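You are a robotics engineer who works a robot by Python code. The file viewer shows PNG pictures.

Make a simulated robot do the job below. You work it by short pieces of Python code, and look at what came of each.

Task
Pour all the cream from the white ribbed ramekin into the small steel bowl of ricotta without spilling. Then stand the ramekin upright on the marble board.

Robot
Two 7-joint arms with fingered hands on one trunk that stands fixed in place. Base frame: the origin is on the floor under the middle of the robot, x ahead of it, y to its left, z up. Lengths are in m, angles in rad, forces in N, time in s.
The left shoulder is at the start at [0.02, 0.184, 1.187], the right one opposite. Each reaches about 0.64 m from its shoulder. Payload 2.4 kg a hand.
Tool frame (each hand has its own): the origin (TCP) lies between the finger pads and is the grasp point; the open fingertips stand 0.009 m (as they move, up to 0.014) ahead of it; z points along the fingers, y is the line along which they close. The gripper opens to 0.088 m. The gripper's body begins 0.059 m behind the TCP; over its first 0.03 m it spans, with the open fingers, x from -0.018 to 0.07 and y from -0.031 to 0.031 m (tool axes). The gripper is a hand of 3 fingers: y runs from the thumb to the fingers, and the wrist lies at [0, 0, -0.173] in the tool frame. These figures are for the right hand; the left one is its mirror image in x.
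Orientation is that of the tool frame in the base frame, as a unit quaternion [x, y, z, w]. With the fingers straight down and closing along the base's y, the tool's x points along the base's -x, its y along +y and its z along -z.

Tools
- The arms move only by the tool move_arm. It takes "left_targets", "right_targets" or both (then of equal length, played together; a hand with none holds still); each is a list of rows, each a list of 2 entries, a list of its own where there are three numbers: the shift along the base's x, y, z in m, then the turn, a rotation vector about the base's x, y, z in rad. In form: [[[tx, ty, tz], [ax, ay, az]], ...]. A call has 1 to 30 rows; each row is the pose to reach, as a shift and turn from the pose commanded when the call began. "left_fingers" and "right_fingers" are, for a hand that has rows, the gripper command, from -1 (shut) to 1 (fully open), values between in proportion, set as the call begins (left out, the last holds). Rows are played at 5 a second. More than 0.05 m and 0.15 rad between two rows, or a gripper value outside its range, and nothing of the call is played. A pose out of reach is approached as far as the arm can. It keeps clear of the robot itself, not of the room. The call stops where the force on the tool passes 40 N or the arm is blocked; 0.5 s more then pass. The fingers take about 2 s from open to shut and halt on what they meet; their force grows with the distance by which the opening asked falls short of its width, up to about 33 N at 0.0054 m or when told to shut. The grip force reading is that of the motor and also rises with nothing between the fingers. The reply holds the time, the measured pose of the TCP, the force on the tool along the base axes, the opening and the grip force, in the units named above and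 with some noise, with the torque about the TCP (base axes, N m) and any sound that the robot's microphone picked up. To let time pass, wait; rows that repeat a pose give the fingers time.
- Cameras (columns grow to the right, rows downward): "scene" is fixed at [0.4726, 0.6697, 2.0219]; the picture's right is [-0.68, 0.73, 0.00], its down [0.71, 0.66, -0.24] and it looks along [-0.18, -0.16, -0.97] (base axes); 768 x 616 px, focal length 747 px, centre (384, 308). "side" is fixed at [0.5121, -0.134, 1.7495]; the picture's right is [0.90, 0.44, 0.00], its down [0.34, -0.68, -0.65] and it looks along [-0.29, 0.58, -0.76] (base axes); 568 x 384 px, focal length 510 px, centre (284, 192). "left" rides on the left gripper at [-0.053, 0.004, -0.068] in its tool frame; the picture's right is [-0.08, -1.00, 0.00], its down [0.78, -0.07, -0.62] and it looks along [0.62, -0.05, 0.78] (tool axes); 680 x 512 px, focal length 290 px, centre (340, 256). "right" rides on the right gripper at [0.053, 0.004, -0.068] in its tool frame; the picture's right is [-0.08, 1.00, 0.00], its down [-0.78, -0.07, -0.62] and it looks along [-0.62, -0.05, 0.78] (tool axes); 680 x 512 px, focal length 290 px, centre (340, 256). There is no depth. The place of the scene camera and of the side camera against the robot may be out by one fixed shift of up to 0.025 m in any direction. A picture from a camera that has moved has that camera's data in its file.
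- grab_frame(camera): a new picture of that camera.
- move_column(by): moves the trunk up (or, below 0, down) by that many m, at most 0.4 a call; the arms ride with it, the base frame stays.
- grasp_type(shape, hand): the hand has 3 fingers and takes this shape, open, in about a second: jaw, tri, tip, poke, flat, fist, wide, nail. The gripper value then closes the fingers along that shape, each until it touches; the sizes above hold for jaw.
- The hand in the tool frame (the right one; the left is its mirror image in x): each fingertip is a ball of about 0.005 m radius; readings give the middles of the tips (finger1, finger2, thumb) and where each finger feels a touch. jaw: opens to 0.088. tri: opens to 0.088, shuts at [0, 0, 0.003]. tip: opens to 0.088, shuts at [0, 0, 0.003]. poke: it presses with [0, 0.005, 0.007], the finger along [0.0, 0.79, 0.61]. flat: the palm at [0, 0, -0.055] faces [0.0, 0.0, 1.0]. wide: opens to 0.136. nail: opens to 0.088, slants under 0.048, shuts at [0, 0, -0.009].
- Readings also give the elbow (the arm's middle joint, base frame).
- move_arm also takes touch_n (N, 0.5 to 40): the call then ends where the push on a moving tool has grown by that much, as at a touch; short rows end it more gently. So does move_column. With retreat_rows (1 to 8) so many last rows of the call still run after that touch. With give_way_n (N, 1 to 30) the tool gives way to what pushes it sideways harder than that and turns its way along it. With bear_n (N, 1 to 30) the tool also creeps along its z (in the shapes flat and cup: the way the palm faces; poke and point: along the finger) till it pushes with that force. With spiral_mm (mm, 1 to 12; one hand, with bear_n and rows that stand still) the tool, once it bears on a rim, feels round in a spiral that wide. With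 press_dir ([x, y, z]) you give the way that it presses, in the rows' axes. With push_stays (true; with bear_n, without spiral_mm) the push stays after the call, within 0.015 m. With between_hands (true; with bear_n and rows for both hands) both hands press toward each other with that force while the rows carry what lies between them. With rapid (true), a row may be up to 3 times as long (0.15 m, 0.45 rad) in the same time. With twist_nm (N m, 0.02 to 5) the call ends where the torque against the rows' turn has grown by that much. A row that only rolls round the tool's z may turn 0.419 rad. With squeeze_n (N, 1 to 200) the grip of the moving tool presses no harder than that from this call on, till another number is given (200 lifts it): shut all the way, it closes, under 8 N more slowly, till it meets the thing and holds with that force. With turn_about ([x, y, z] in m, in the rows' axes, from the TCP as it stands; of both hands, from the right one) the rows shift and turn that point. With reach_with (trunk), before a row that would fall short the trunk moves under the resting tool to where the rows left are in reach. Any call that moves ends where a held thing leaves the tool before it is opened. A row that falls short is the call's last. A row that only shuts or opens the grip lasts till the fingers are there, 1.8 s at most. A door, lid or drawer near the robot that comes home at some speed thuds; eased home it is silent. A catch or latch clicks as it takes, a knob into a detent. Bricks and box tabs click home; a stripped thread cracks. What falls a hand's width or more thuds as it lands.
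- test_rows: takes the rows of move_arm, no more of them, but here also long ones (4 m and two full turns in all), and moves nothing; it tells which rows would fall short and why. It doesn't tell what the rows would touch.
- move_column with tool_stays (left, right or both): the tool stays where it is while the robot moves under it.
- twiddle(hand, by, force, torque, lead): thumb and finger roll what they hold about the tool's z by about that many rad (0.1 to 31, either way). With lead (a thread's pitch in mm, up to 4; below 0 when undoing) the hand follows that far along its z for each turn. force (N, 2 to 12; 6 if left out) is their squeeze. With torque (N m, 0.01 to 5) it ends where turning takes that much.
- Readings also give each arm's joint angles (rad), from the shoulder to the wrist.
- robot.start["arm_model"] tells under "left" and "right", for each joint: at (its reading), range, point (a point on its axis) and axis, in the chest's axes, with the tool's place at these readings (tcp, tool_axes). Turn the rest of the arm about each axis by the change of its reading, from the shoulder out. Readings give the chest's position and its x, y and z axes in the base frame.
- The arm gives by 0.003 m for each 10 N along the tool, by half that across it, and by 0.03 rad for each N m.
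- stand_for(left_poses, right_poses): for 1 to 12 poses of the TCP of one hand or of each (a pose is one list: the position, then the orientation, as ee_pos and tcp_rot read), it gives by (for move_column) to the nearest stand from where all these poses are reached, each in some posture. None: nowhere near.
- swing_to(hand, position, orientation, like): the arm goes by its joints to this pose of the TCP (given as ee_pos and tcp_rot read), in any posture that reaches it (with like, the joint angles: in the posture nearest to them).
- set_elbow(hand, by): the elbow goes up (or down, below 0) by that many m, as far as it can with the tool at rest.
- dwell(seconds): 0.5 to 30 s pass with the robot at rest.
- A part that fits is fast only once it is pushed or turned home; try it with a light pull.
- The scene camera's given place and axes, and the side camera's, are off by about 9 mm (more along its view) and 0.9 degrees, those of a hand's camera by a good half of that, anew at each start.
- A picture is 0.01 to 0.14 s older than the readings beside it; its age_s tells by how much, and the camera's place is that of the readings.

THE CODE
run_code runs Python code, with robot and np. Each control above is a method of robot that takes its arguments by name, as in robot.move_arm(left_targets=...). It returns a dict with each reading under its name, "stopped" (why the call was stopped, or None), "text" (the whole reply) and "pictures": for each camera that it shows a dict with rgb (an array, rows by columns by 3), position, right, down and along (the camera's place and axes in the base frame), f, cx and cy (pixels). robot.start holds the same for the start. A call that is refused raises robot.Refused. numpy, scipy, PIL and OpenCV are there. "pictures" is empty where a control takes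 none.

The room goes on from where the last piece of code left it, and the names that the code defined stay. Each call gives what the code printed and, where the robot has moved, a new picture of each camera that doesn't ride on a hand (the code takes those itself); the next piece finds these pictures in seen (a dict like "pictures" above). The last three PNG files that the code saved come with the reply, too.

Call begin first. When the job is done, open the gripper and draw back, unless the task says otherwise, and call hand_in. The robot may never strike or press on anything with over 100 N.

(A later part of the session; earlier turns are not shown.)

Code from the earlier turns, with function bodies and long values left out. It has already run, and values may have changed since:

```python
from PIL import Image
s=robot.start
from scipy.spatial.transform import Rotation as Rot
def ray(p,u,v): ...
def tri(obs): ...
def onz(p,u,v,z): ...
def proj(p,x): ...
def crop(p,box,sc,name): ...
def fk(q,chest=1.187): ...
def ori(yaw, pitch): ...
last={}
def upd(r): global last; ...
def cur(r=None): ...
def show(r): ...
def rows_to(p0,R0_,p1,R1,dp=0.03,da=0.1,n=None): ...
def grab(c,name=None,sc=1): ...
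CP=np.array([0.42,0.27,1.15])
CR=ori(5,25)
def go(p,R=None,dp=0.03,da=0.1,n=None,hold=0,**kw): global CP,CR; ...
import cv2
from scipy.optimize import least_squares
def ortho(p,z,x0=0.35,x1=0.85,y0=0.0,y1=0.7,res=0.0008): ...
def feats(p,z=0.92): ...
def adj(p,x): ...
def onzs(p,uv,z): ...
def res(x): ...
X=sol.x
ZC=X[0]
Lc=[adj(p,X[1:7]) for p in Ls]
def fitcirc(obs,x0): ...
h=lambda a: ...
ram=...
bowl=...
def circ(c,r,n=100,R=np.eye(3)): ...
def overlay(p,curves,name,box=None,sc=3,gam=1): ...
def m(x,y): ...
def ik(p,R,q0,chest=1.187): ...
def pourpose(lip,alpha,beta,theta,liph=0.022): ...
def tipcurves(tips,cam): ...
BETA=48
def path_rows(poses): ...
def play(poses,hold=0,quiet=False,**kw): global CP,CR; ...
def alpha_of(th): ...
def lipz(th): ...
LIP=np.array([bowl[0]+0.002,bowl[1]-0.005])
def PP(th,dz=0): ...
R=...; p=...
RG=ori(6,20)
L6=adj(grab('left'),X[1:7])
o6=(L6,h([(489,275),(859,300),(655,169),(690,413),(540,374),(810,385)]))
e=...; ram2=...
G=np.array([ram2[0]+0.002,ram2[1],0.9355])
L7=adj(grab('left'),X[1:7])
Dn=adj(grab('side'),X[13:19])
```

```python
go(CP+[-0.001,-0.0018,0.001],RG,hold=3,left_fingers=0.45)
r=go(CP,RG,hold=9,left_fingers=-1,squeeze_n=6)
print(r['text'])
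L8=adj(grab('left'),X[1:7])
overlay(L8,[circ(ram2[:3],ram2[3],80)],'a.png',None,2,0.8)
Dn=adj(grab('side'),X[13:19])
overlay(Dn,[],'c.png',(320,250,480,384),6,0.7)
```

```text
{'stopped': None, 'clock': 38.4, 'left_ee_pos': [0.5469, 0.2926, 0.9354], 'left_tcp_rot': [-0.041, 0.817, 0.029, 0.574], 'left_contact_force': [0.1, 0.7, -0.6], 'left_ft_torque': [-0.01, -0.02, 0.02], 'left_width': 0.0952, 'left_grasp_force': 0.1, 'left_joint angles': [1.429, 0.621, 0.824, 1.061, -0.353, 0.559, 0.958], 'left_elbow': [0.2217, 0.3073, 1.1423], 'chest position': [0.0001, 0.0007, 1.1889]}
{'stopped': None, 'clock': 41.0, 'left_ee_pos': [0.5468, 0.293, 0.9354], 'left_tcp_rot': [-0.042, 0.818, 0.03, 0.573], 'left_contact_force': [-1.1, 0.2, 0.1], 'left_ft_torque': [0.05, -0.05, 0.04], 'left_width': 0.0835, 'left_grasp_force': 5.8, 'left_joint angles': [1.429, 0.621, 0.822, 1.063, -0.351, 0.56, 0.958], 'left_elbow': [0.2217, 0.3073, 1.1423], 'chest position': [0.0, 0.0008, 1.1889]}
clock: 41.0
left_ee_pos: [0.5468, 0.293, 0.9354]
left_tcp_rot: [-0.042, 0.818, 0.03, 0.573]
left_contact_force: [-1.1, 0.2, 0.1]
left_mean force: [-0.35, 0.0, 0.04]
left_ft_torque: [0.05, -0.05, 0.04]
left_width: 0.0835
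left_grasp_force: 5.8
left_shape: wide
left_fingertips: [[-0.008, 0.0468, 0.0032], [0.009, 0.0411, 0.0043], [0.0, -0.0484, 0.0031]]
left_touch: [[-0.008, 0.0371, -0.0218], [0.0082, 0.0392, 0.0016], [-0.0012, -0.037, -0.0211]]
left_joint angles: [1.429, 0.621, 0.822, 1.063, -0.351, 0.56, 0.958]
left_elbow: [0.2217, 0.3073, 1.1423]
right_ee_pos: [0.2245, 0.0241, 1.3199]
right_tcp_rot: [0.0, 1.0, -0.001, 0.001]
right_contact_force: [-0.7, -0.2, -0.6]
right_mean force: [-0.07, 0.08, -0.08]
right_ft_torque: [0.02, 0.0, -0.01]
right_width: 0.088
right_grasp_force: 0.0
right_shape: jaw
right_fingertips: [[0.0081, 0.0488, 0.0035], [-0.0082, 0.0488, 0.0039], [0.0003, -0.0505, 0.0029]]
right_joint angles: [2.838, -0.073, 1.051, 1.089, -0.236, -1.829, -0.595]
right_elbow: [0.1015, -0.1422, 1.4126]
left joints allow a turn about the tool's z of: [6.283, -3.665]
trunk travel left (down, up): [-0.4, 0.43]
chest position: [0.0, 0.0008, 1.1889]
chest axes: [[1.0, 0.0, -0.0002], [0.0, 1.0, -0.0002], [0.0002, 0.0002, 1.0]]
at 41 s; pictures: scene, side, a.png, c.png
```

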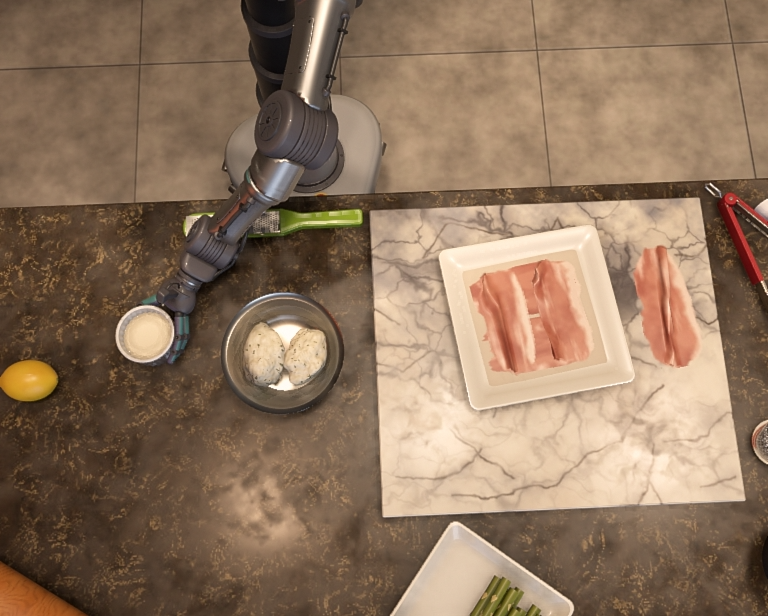

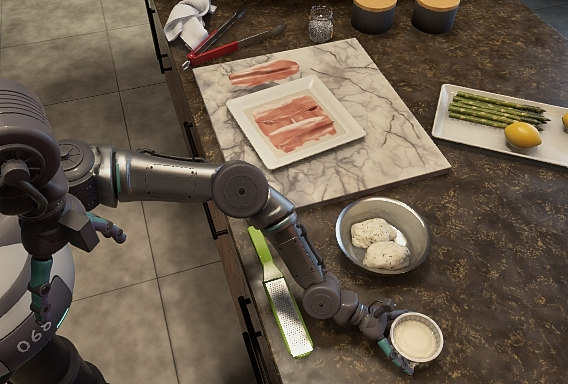

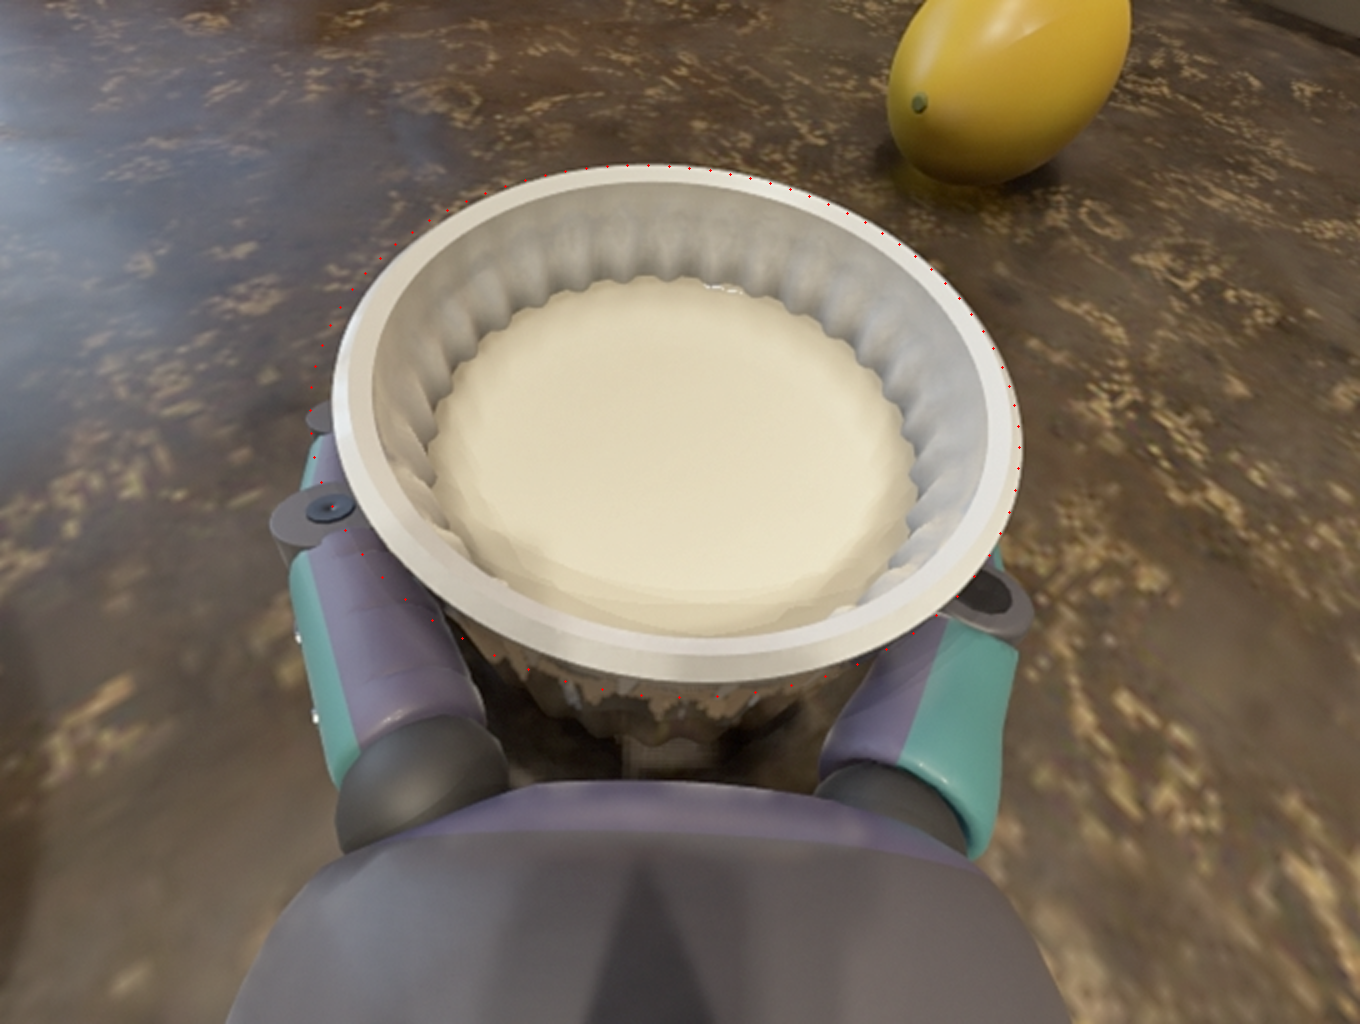

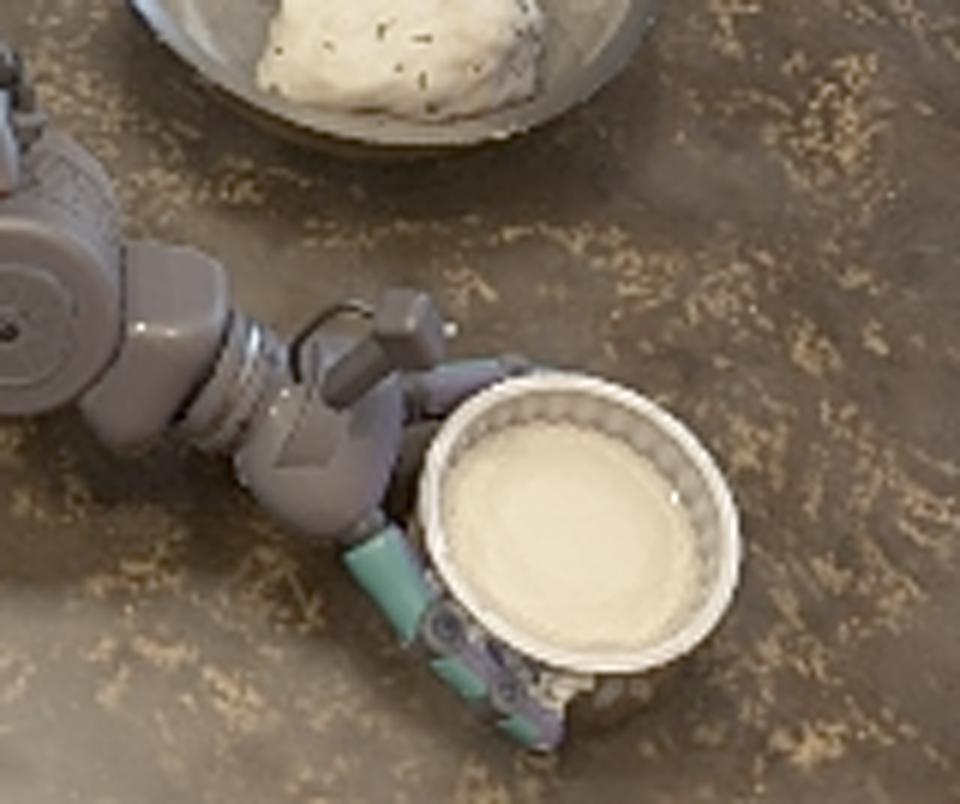

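```python
def gs(r):print({k:r.get(k) for k in('clock','left_width','left_grasp_force','left_fingertips','left_touch','left_mean force','left_ft_torque')})
r=go(CP,RG,hold=5,left_fingers=-1,squeeze_n=18);gs(r)
La=grab('left')
r=go(CP+[0,0,0.012],RG,n=6,hold=4);gs(r)
r=upd(robot.dwell(seconds=1.5));gs(r)
Lb=grab('left')
Image.fromarray(np.hstack([La['rgb'],Lb['rgb']])).save('a.png')
```

```text
{'stopped': None, 'clock': 42.3, 'left_ee_pos': [0.5469, 0.2929, 0.9353], 'left_tcp_rot': [-0.041, 0.818, 0.03, 0.573], 'left_contact_force': [-0.6, 0.8, 0.0], 'left_ft_torque': [0.05, -0.01, -0.01], 'left_width': 0.0803, 'left_grasp_force': 18.5, 'left_joint angles': [1.428, 0.62, 0.822, 1.061, -0.353, 0.559, 0.958], 'left_elbow': [0.2217, 0.3073, 1.1423], 'chest position': [0.0001, 0.0008, 1.1889]}
{'clock': 42.3, 'left_width': 0.0803, 'left_grasp_force': 18.5, 'left_fingertips': [[-0.0084, 0.0431, 0.0047], [0.0084, 0.0411, 0.0042], [0.0, -0.045, 0.0041]], 'left_touch': [[-0.0079, 0.0369, -0.0224], [0.0079, 0.0386, 0.0014], [-0.0008, -0.0372, -0.0204]], 'left_mean force': [-0.62, 0.34, -0.07], 'left_ft_torque': [0.05, -0.01, -0.01]}
{'stopped': None, 'clock': 44.4, 'left_ee_pos': [0.5467, 0.2918, 0.9466], 'left_tcp_rot': [-0.041, 0.818, 0.029, 0.573], 'left_contact_force': [0.6, 0.0, -1.8], 'left_ft_torque': [0.03, 0.02, 0.04], 'left_width': 0.079, 'left_grasp_force': 17.8, 'left_joint angles': [1.485, 0.644, 0.803, 1.126, -0.305, 0.567, 0.915], 'left_elbow': [0.2202, 0.3107, 1.1543], 'chest position': [0.0003, 0.0009, 1.1889]}
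{'clock': 44.4, 'left_width': 0.079, 'left_grasp_force': 17.8, 'left_fingertips': [[-0.0083, 0.0412, 0.0057], [0.0082, 0.0385, 0.0041], [0.0005, -0.0448, 0.0034]], 'left_touch': [[-0.0086, 0.0393, -0.001], [0.0075, 0.0368, 0.0016], [0.0001, -0.0398, -0.0106]], 'left_mean force': [0.34, -0.36, -2.2], 'left_ft_torque': [0.03, 0.02, 0.04]}
{'clock': 46.0, 'left_width': 0.079, 'left_grasp_force': 17.8, 'left_fingertips': [[-0.0083, 0.0412, 0.0057], [0.008, 0.039, 0.0051], [0.0005, -0.0448, 0.0034]], 'left_touch': [[-0.0081, 0.0389, -0.001], [0.007, 0.0374, 0.0021], [0.0, -0.0399, -0.0112]], 'left_mean force': [0.25, 0.02, -2.44], 'left_ft_torque': [0.01, 0.01, 0.0]}
at 46 s; pictures: scene, side, a.png
```

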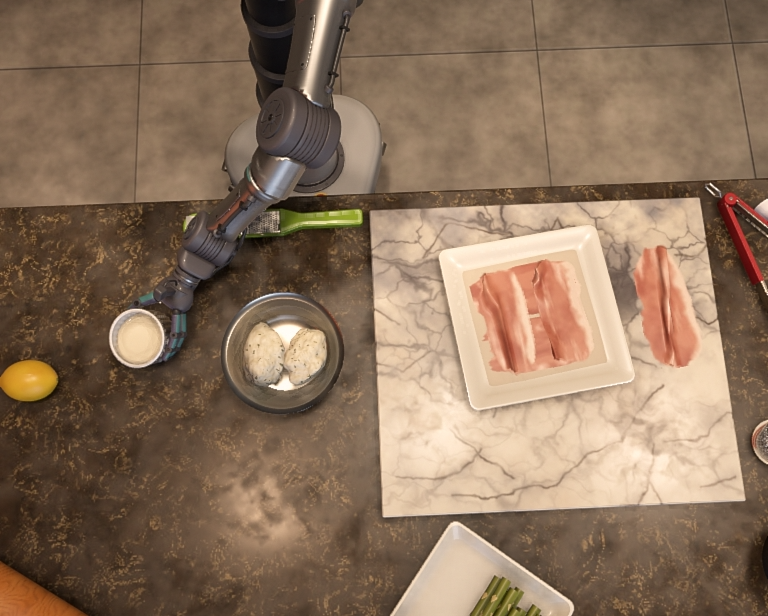

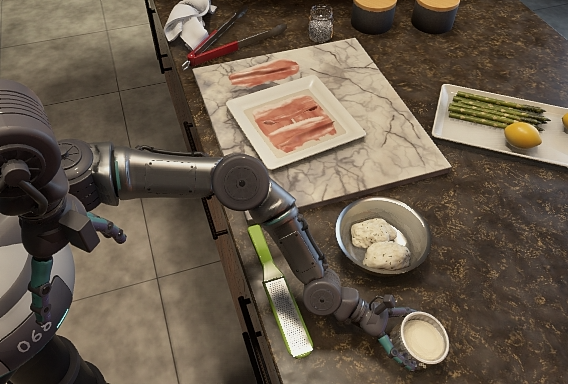

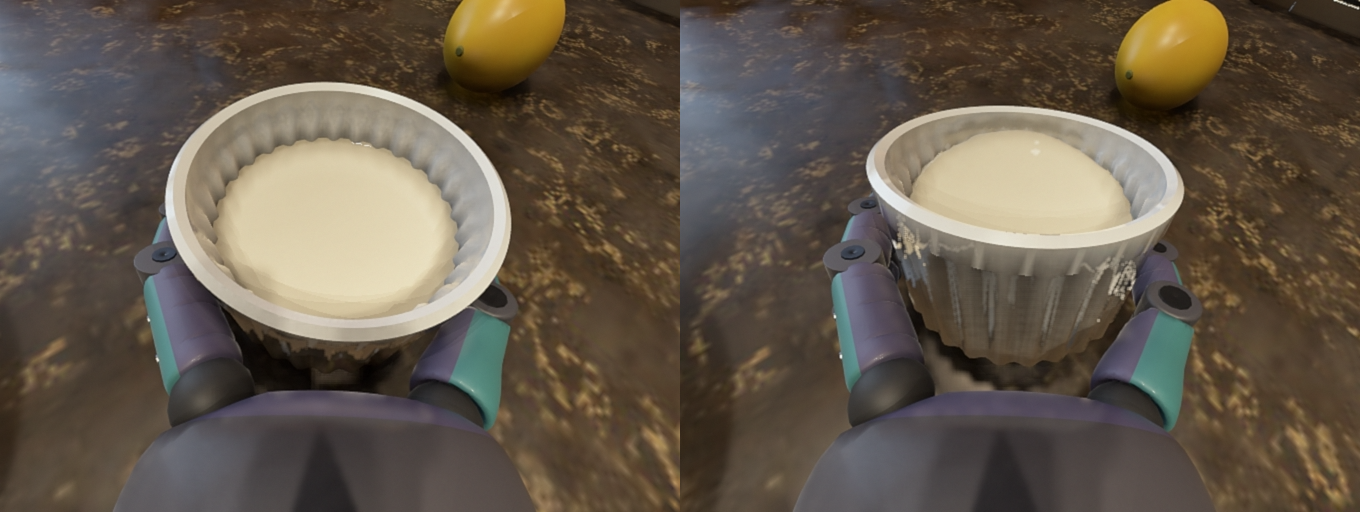

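```python
def fit3(obs,c0,n0,r=0.0417,freer=False):
    n0=np.array(n0,float)/np.linalg.norm(n0)
    a=np.cross(n0,[0.3,0.8,0.52]);a/=np.linalg.norm(a);b=np.cross(n0,a)
    def nn(x):
        n=n0+x[3]*a+x[4]*b;return n/np.linalg.norm(n)
    def f(x):
        n=nn(x);u=np.cross(n,a);u/=np.linalg.norm(u);v=np.cross(n,u)
        t=np.linspace(0,2*np.pi,720);P=x[:3]+r*(np.outer(np.cos(t),u)+np.outer(np.sin(t),v))
        out=[]
        for p,uv in obs:
            q=proj(p,P).astype(np.float32).reshape(-1,1,2)
            out+=[cv2.pointPolygonTest(q,(float(w[0]),float(w[1])),True) for w in uv]
        return np.array(out)
    so=least_squares(f,np.r_[c0,0,0],diff_step=None,x_scale=[.001]*3+[.02]*2,jac=lambda x:np.stack([(f(x+d)-f(x-d))/(2*np.linalg.norm(d)) for d in np.diag([2e-4]*3+[4e-3]*2)],1))
    return so.x[:3],nn(so.x),np.abs(so.fun).max()
def ringR(n):return Rot.align_vectors([n],[[0,0,1]])[0].as_matrix()
Lbc=adj(Lb,X[1:7]);Lac=adj(La,X[1:7])
ca,na,e=fit3([(Lac,np.array([(166,205),(511,220),(325,82),(345,341),(225,303),(460,312),(215,121),(450,119)]))],ram2[:3],[0,0,1]);print(ca,na,e)
cb,nb,e=fit3([(Lbc,np.array([(186,166),(504,189),(322,105),(350,248),(230,216),(460,231),(230,120),(440,129)]))],ram2[:3]+[0.01,0,0.01],[0.3,0,1]);print(cb,nb,e,np.degrees(np.arccos(nb[2])))
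p,R=cur();print(R.T@(cb-p),R.T@nb)
cs=[circ(cb,0.0417,80,ringR(nb)),circ(cb-0.051*nb,0.037,80,ringR(nb))]
overlay(Lbc,cs,'a.png',(120,60,560,420),3,0.8)
overlay(adj(seen['side'],X[13:19]),cs,'b.png',(360,280,480,384),8,0.7)
overlay(adj(seen['scene'],X[7:13]),cs,'c.png',(90,270,210,384),8,0.7)
print(cs[1][:,2].min())
```

```text
[0.5472 0.2924 0.9619] [-0.0086  0.0186  0.9998] 2.1996521433960283
[0.5586 0.2941 0.9718] [0.2768 0.0442 0.9599] 1.5740350007410921 16.277002492052393
[-0.0278  0.0011  0.0027] [-0.9977  0.0167 -0.065 ]
0.9124694964114333
at 46 s; pictures: a.png, b.png, c.png
```

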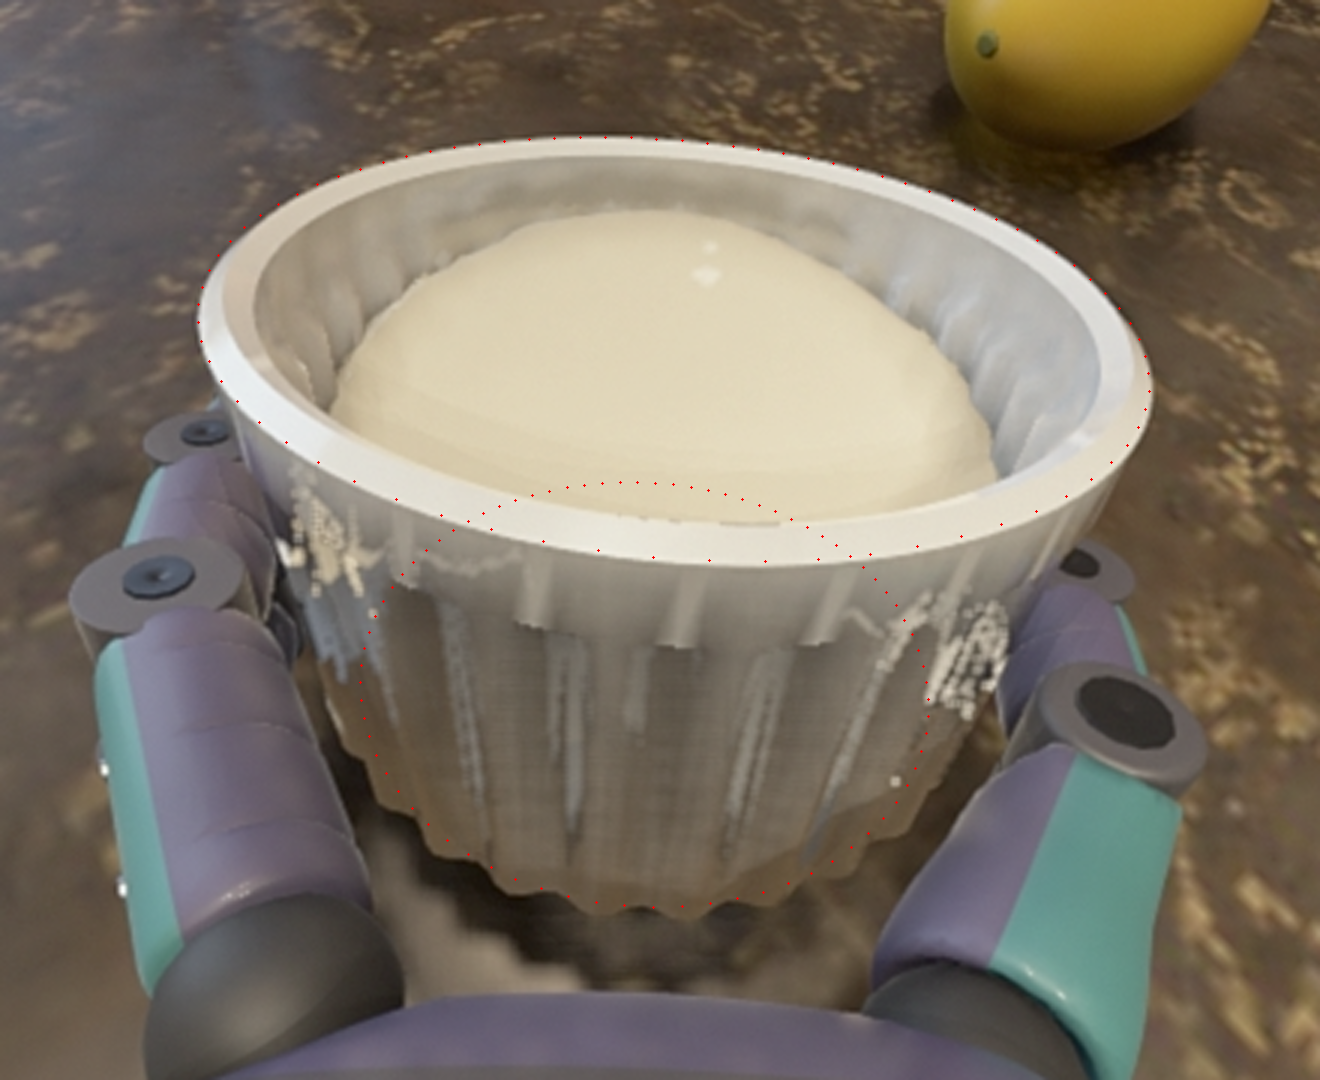

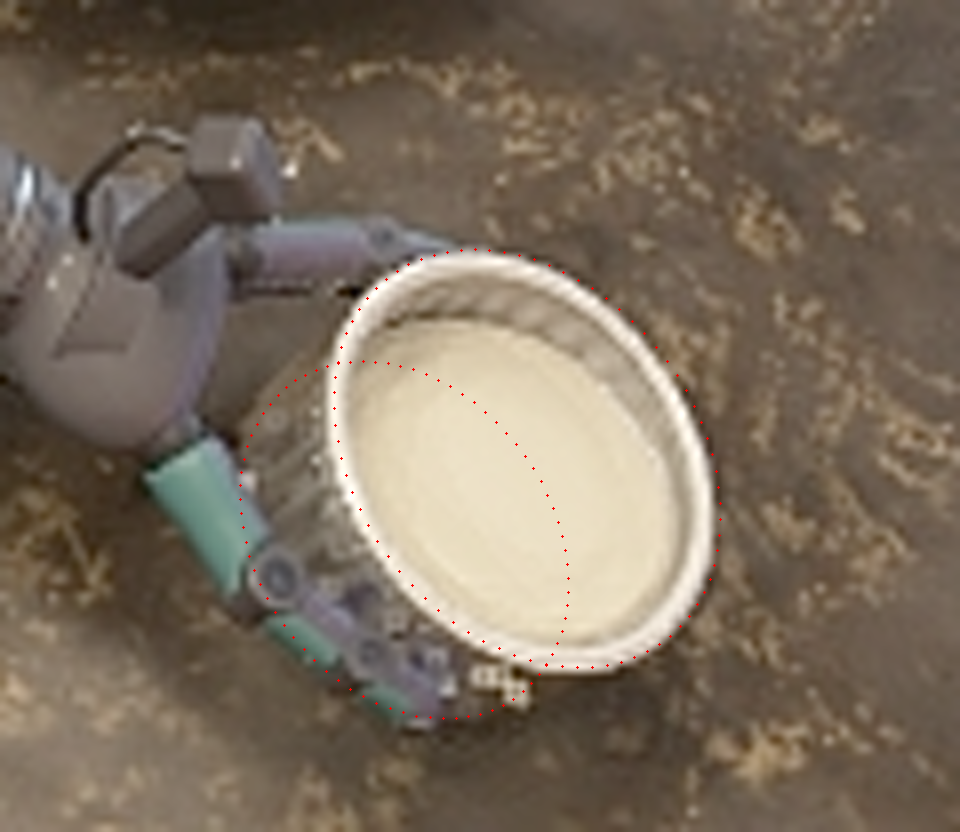

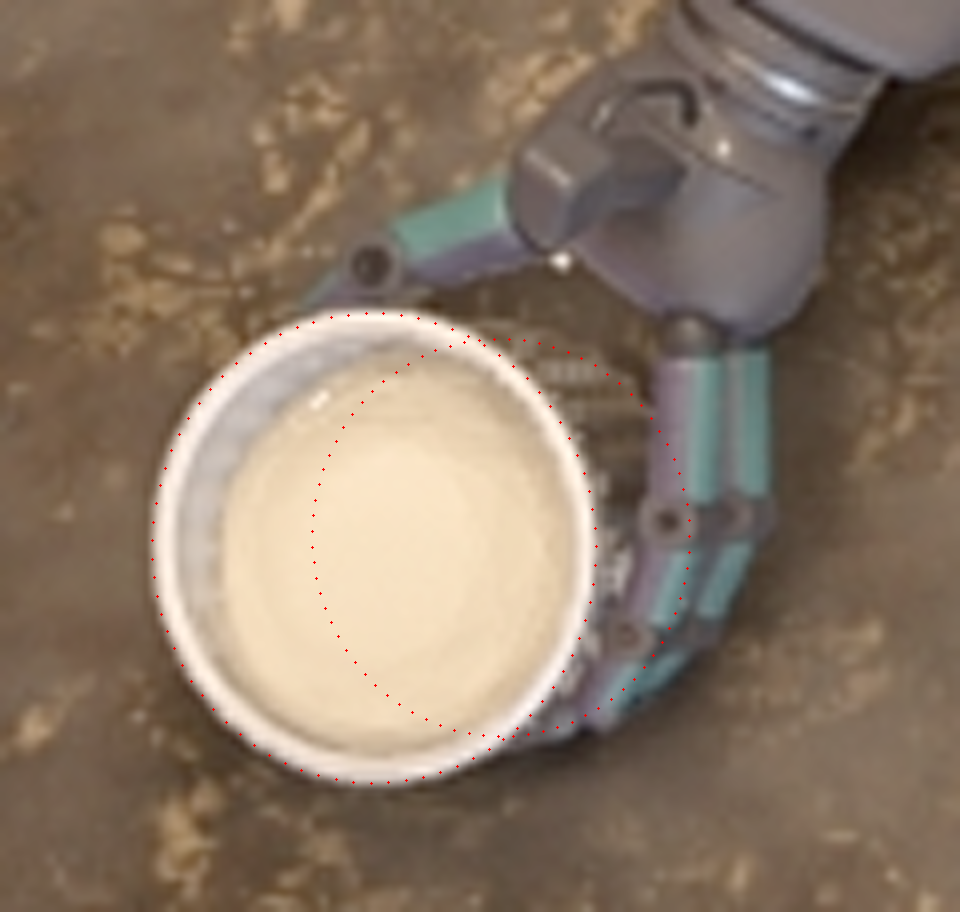

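```python
def cmp(name='a.png'):
    L=grab('left');p,R=cur();cam=adj(L,X[1:7])
    overlay(cam,[circ(p+R@c_tool,0.0417,80,ringR(R@n_tool))],name,None,2,0.9);return cam
p,R=cur();c_tool=R.T@(cb-p);n_tool=R.T@nb
r=go(CP+[0,0,0.002],ori(6,15),n=6,hold=3);gs(r)
Lx=cmp()
```

```text
{'stopped': None, 'clock': 47.8, 'left_ee_pos': [0.5479, 0.2914, 0.9501], 'left_tcp_rot': [-0.039, 0.792, 0.031, 0.608], 'left_contact_force': [-0.6, 0.1, -2.2], 'left_ft_torque': [-0.03, 0.0, 0.02], 'left_width': 0.0792, 'left_grasp_force': 18.3, 'left_joint angles': [1.431, 0.648, 0.843, 1.114, -0.429, 0.654, 0.988], 'left_elbow': [0.2186, 0.3141, 1.1402], 'chest position': [0.0003, 0.0009, 1.1889]}
{'clock': 47.8, 'left_width': 0.0792, 'left_grasp_force': 18.3, 'left_fingertips': [[-0.0082, 0.0421, 0.0068], [0.008, 0.039, 0.0051], [0.0005, -0.0448, 0.0034]], 'left_touch': [[-0.0078, 0.039, -0.001], [0.0064, 0.0372, 0.0021], [0.0, -0.0402, -0.0113]], 'left_mean force': [-0.41, -0.07, -2.38], 'left_ft_torque': [-0.03, 0.0, 0.02]}
at 48 s; pictures: scene, side, a.png
```

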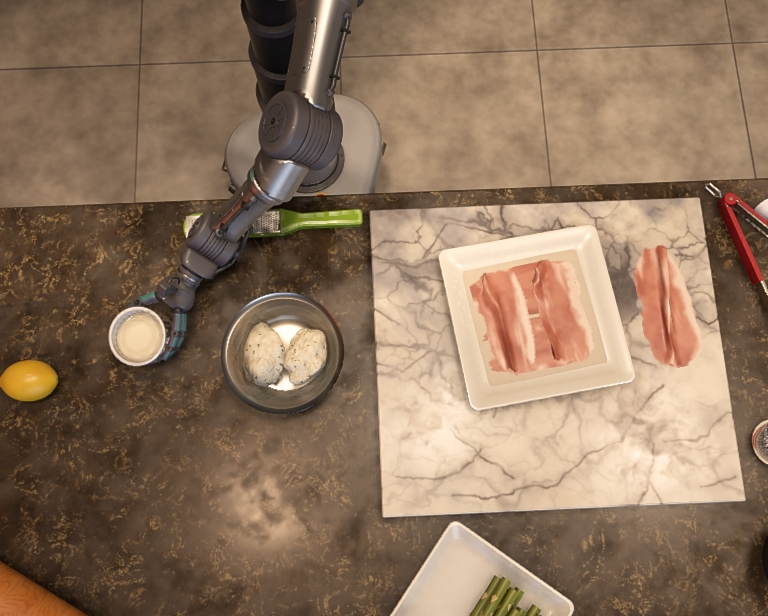

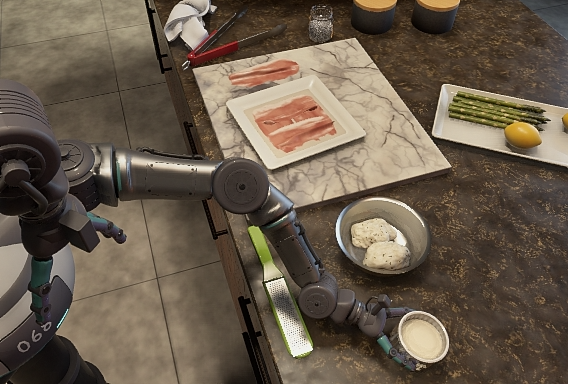

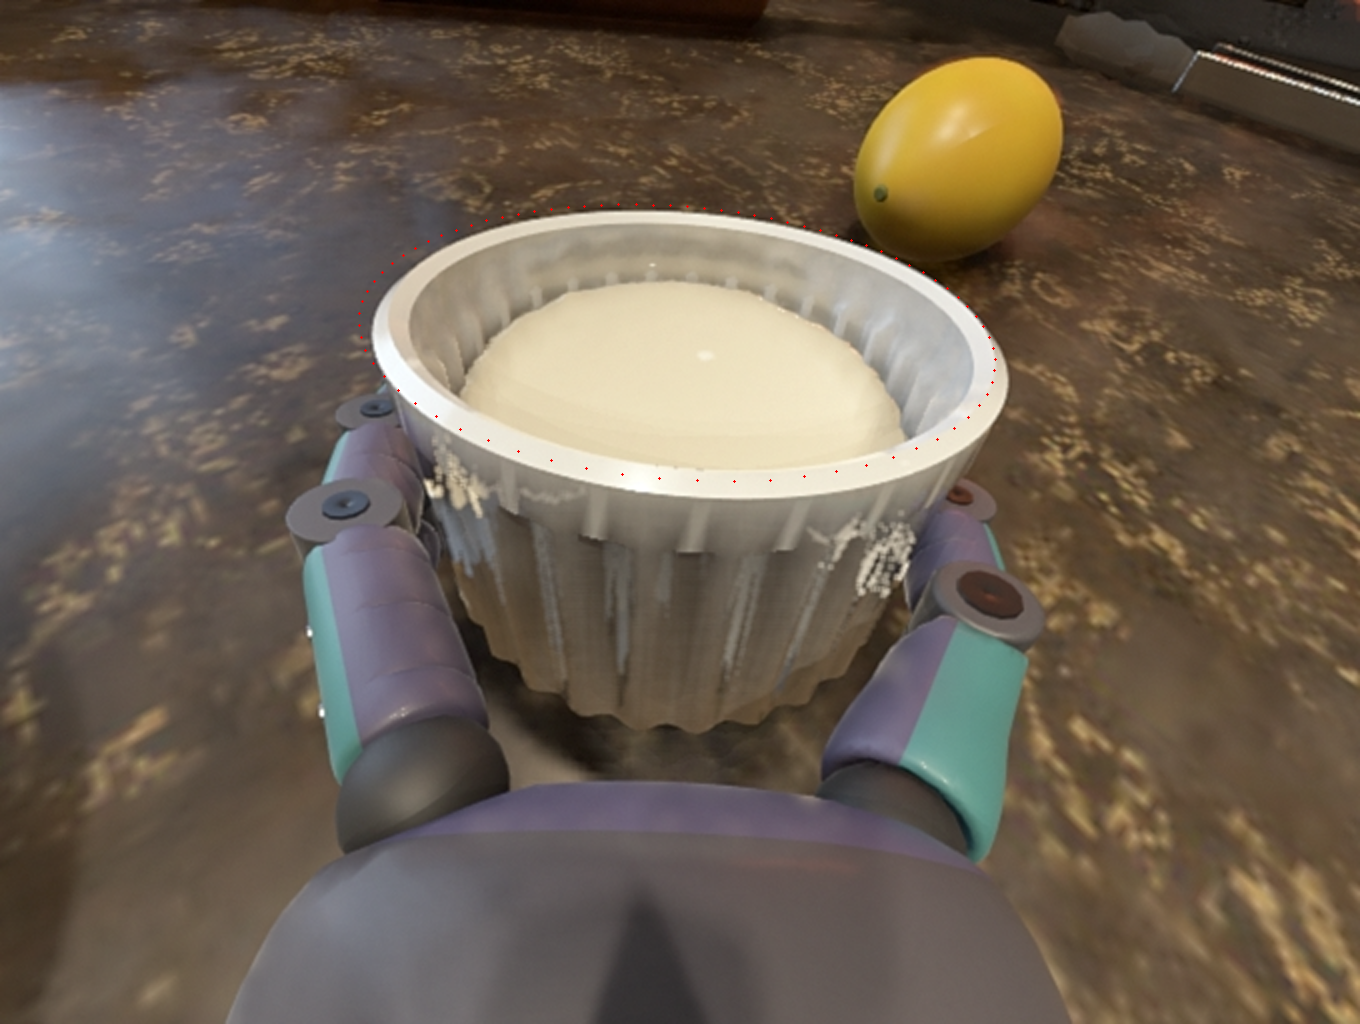

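```python
def ease(n):return [(1-np.cos(np.pi*k/n))/2 for k in range(1,n+1)]
def smooth(p1,R1,n,hold=0,**kw):
    rv=Rot.from_matrix(R1@CR.T).as_rotvec();d=np.array(p1)-CP
    return play([(CP+d*u,Rot.from_rotvec(rv*u).as_matrix()@CR) for u in ease(n)],hold=hold,**kw)
r=smooth([0.54,0.291,0.99],ori(6,4),14,hold=2);gs(r)
r=upd(robot.dwell(seconds=3));gs(r)
Lc2=grab('left')
# camera in the tool frame
zt=np.array([0.62,-0.05,0.78])
p,R=cur()
CT={'position':np.array([-0.053,0.004,-0.068]),'f':290.2,'cx':340.,'cy':256.}
p_,R_=cur(s);L0s=s['pictures']['left']
for k in('right','down','along'):CT[k]=R_.T@L0s[k]
CT['position']=R_.T@(L0s['position']-p_);print(CT)
CT=adj(CT,X[1:7])
c_tool,n_tool,e=fit3([(CT,np.array([(186,166),(504,189),(322,105),(350,248),(230,216),(460,231),(230,120),(440,129)]))],c_tool,n_tool);print(c_tool,n_tool,e,R@n_tool)
def toolview(L,name,extra=[]):
    cam=dict(CT);cam['rgb']=L['rgb']
    overlay(cam,[circ(c_tool,0.0417,80,ringR(n_tool))]+extra,name,None,2,0.9)
toolview(Lc2,'a.png')
```

```text
{'stopped': None, 'clock': 51.4, 'left_ee_pos': [0.5396, 0.2929, 0.9891], 'left_tcp_rot': [-0.037, 0.731, 0.035, 0.68], 'left_contact_force': [-0.1, 1.4, -2.3], 'left_ft_torque': [0.0, 0.03, 0.01], 'left_width': 0.0793, 'left_grasp_force': 18.4, 'left_joint angles': [1.464, 0.717, 0.864, 1.246, -0.56, 0.853, 1.016], 'left_elbow': [0.2108, 0.3285, 1.1506], 'chest position': [0.0003, 0.0009, 1.1889]}
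{'clock': 51.4, 'left_width': 0.0793, 'left_grasp_force': 18.4, 'left_fingertips': [[-0.0082, 0.0421, 0.0068], [0.008, 0.039, 0.0051], [-0.0004, -0.0451, 0.0043]], 'left_touch': [[-0.0082, 0.039, -0.0015], [0.0065, 0.0373, 0.0024], [0.0003, -0.0393, -0.0111]], 'left_mean force': [-0.27, 0.02, -2.48], 'left_ft_torque': [0.0, 0.03, 0.01]}
{'clock': 54.5, 'left_width': 0.0786, 'left_grasp_force': 17.9, 'left_fingertips': [[-0.0081, 0.0421, 0.0057], [0.008, 0.039, 0.0051], [-0.0004, -0.0451, 0.0043]], 'left_touch': [[-0.0082, 0.0395, -0.0007], [0.0073, 0.0369, 0.0023], [-0.0003, -0.039, -0.0117]], 'left_mean force': [-0.02, 0.05, -2.48], 'left_ft_torque': [-0.01, 0.05, 0.01]}
{'position': array([-0.053 ,  0.0067, -0.0678]), 'f': 290.2, 'cx': 340.0, 'cy': 256.0, 'right': array([-0.0853, -0.9964, -0.0021]), 'down': array([ 0.7809, -0.0656, -0.6212]), 'along': array([ 0.6189, -0.0546,  0.7836])}
[-0.0278  0.0003  0.0034] [-0.9978  0.0159 -0.0648] 1.5736152927546396 [0.0072 0.0159 0.9998]
at 54 s; pictures: scene, side, a.png
```

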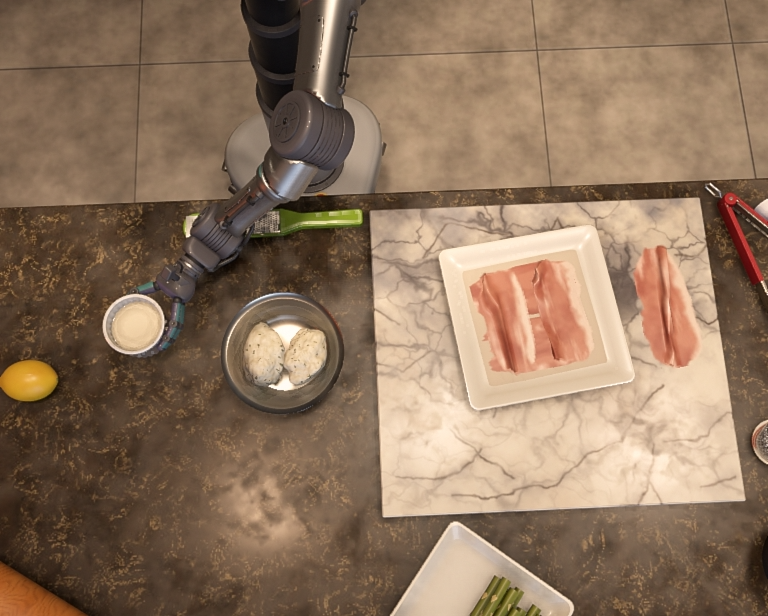

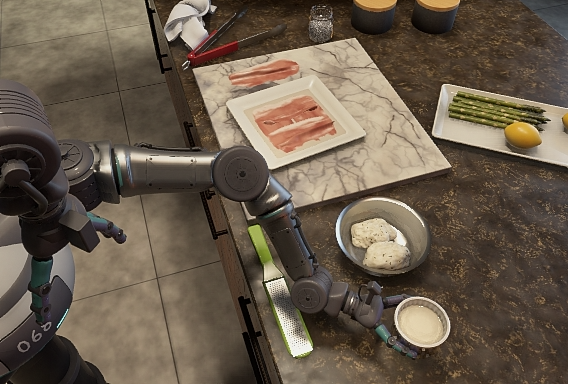

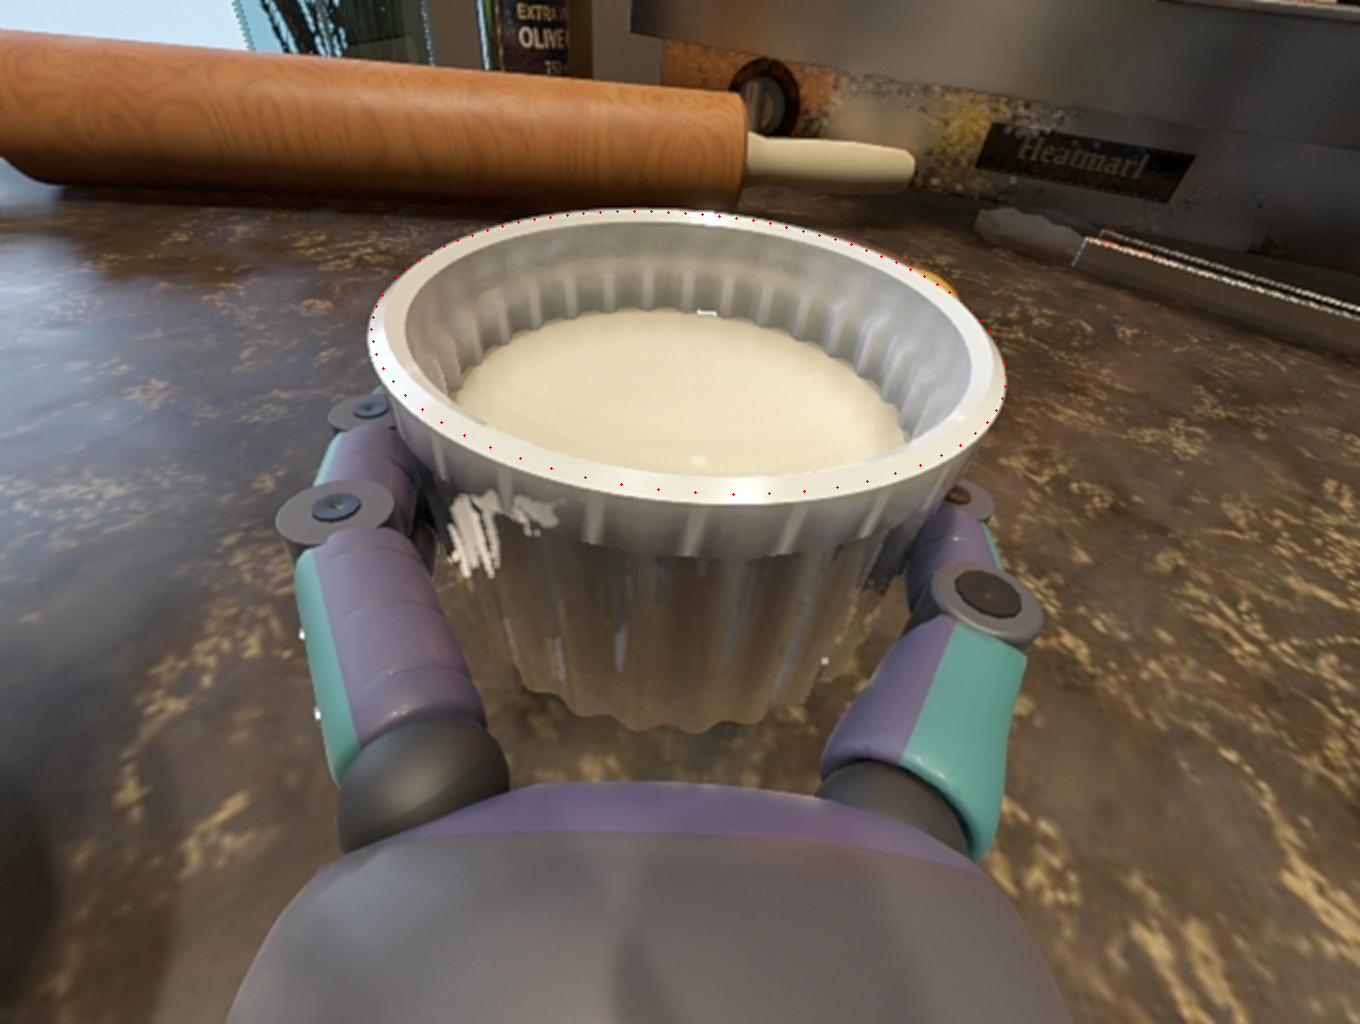

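```python
def Rlevel(yaw):
    R=ori(yaw,4);return Rot.align_vectors([[0,0,1]],[R@n_tool])[0].as_matrix()@R
BETA=45
def alpha_of(th):return 95+33*th/120
def PP(th,dz=0):
    al=alpha_of(th);a=np.radians(al);d=np.array([np.cos(a),np.sin(a),0]);ax=np.array([-d[1],d[0],0])
    T=Rot.from_rotvec(ax*np.radians(th)).as_matrix();R=T@Rlevel(al-BETA)
    lip=np.array([LIP[0],LIP[1],lipz(th)+dz])
    return lip-T@(d*0.0417)-R@c_tool,R
q=np.array(last['left_joint angles'])
for th in range(0,131,10):
    p,R=PP(th);q,e=ik(p,R,q)
    base=circ(c_tool-0.051*n_tool,0.039,60,ringR(n_tool))@R.T+p
    print(th,p,q.round(2),round(e,2),'wrist',fk(q)[2][5],'base low',base[:,2].min().round(3),'finger',(p+R@[0.008,0.052,0.0])[2].round(3),'cam',(p+R@[-0.06,0.004,-0.068]).round(3))
p,R=PP(0,0.008)
smooth([0.525,0.30,1.02],Rlevel(12),10)
r=smooth(p,R,24,hold=2);gs(r)
print(robot.test_rows(left_targets=path_rows([PP(t) for t in np.linspace(0,120,25)]))['text'])
toolview(grab('left'),'a.png')
```

```text
0 [0.435  0.4085 1.0045] [ 1.5   0.92  0.91  1.58 -0.01  1.53  0.69] 0.0 wrist [0.3241 0.2761 1.0157] base low 0.981 finger 0.997 cam [0.392 0.361 1.069]
10 [0.4378 0.4045 1.0094] [1.54 0.95 0.99 1.62 0.12 1.49 0.71] 0.0 wrist [0.3328 0.2707 1.0417] base low 0.979 finger 0.996 cam [0.395 0.367 1.08 ]
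20 [0.4406 0.4022 1.015 ] [1.57 0.98 1.06 1.63 0.24 1.44 0.73] 0.0 wrist [0.3408 0.2707 1.0673] base low 0.978 finger 0.996 cam [0.397 0.375 1.09 ]
30 [0.4433 0.4015 1.0208] [1.6  1.01 1.14 1.63 0.37 1.39 0.75] 0.0 wrist [0.3475 0.2759 1.0916] base low 0.979 finger 0.996 cam [0.398 0.386 1.098]
40 [0.4456 0.4026 1.025 ] [1.62 1.04 1.2  1.62 0.49 1.32 0.78] 0.0 wrist [0.3522 0.2858 1.1121] base low 0.98 finger 0.996 cam [0.398 0.398 1.102]
50 [0.4474 0.4052 1.029 ] [1.63 1.07 1.26 1.6  0.6  1.25 0.82] 0.0 wrist [0.3543 0.2997 1.1298] base low 0.981 finger 0.996 cam [0.396 0.41  1.103]
60 [0.4483 0.4093 1.0324] [1.63 1.12 1.31 1.58 0.7  1.18 0.85] 0.0 wrist [0.3537 0.3167 1.1439] base low 0.984 finger 0.997 cam [0.392 0.424 1.102]
70 [0.4484 0.4147 1.0371] [1.64 1.17 1.35 1.56 0.8  1.09 0.89] 0.0 wrist [0.35   0.336  1.1558] base low 0.989 finger 1.0 cam [0.386 0.437 1.1  ]
80 [0.4473 0.4211 1.0408] [1.63 1.22 1.39 1.54 0.9  1.   0.92] 0.0 wrist [0.3433 0.3565 1.1631] base low 0.995 finger 1.004 cam [0.38  0.449 1.094]
90 [0.4452 0.4282 1.0432] [1.62 1.28 1.42 1.52 0.99 0.9  0.97] 0.0 wrist [0.3337 0.3773 1.1655] base low 1.001 finger 1.007 cam [0.372 0.461 1.086]
100 [0.442  0.4357 1.0473] [1.6  1.34 1.44 1.52 1.08 0.79 1.01] 0.0 wrist [0.3218 0.3973 1.1658] base low 1.01 finger 1.013 cam [0.364 0.47  1.079]
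110 [0.4378 0.4433 1.0499] [1.58 1.4  1.45 1.52 1.16 0.66 1.06] 0.0 wrist [0.3079 0.4155 1.161 ] base low 1.018 finger 1.018 cam [0.356 0.477 1.068]
120 [0.4326 0.4506 1.0509] [1.55 1.46 1.45 1.52 1.24 0.51 1.12] 0.0 wrist [0.2929 0.4313 1.1512] base low 1.026 finger 1.023 cam [0.348 0.482 1.056]
130 [0.4268 0.4575 1.0503] [1.51 1.51 1.43 1.52 1.29 0.34 1.2 ] 0.0 wrist [0.2774 0.4439 1.1368] base low 1.033 finger 1.027 cam [0.341 0.485 1.042]
{'stopped': None, 'clock': 56.7, 'left_ee_pos': [0.5262, 0.3007, 1.0199], 'left_tcp_rot': [-0.069, 0.727, 0.072, 0.679], 'left_contact_force': [0.2, 0.1, -1.7], 'left_ft_torque': [0.01, 0.06, 0.02], 'left_width': 0.0786, 'left_grasp_force': 18.2, 'left_joint angles': [1.576, 0.792, 0.852, 1.442, -0.389, 0.967, 0.829], 'left_elbow': [0.2028, 0.342, 1.1716], 'chest position': [0.0003, 0.0008, 1.1889]}
{'stopped': None, 'clock': 62.0, 'left_ee_pos': [0.436, 0.4087, 1.0118], 'left_tcp_rot': [-0.301, 0.666, 0.293, 0.617], 'left_contact_force': [0.7, -0.2, -2.0], 'left_ft_torque': [0.0, -0.01, 0.01], 'left_width': 0.0786, 'left_grasp_force': 17.8, 'left_joint angles': [1.545, 0.939, 0.901, 1.607, -0.005, 1.52, 0.67], 'left_elbow': [0.1767, 0.3649, 1.1662], 'chest position': [0.0013, 0.0, 1.1863]}
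{'clock': 62.0, 'left_width': 0.0786, 'left_grasp_force': 17.8, 'left_fingertips': [[-0.0081, 0.0421, 0.0057], [0.008, 0.039, 0.0051], [-0.0004, -0.0451, 0.0043]], 'left_touch': [[-0.008, 0.0383, -0.0013], [0.0075, 0.0369, 0.002], [0.001, -0.0391, -0.011]], 'left_mean force': [0.0, -0.47, -2.64], 'left_ft_torque': [0.0, -0.01, 0.01]}
every row is in reach
left fingertips at the last pose, as now bent (base frame): [[0.418, 0.428, 1.018], [0.427, 0.419, 1.028], [0.452, 0.483, 1.077]]
at 62 s; pictures: scene, side, a.png
```

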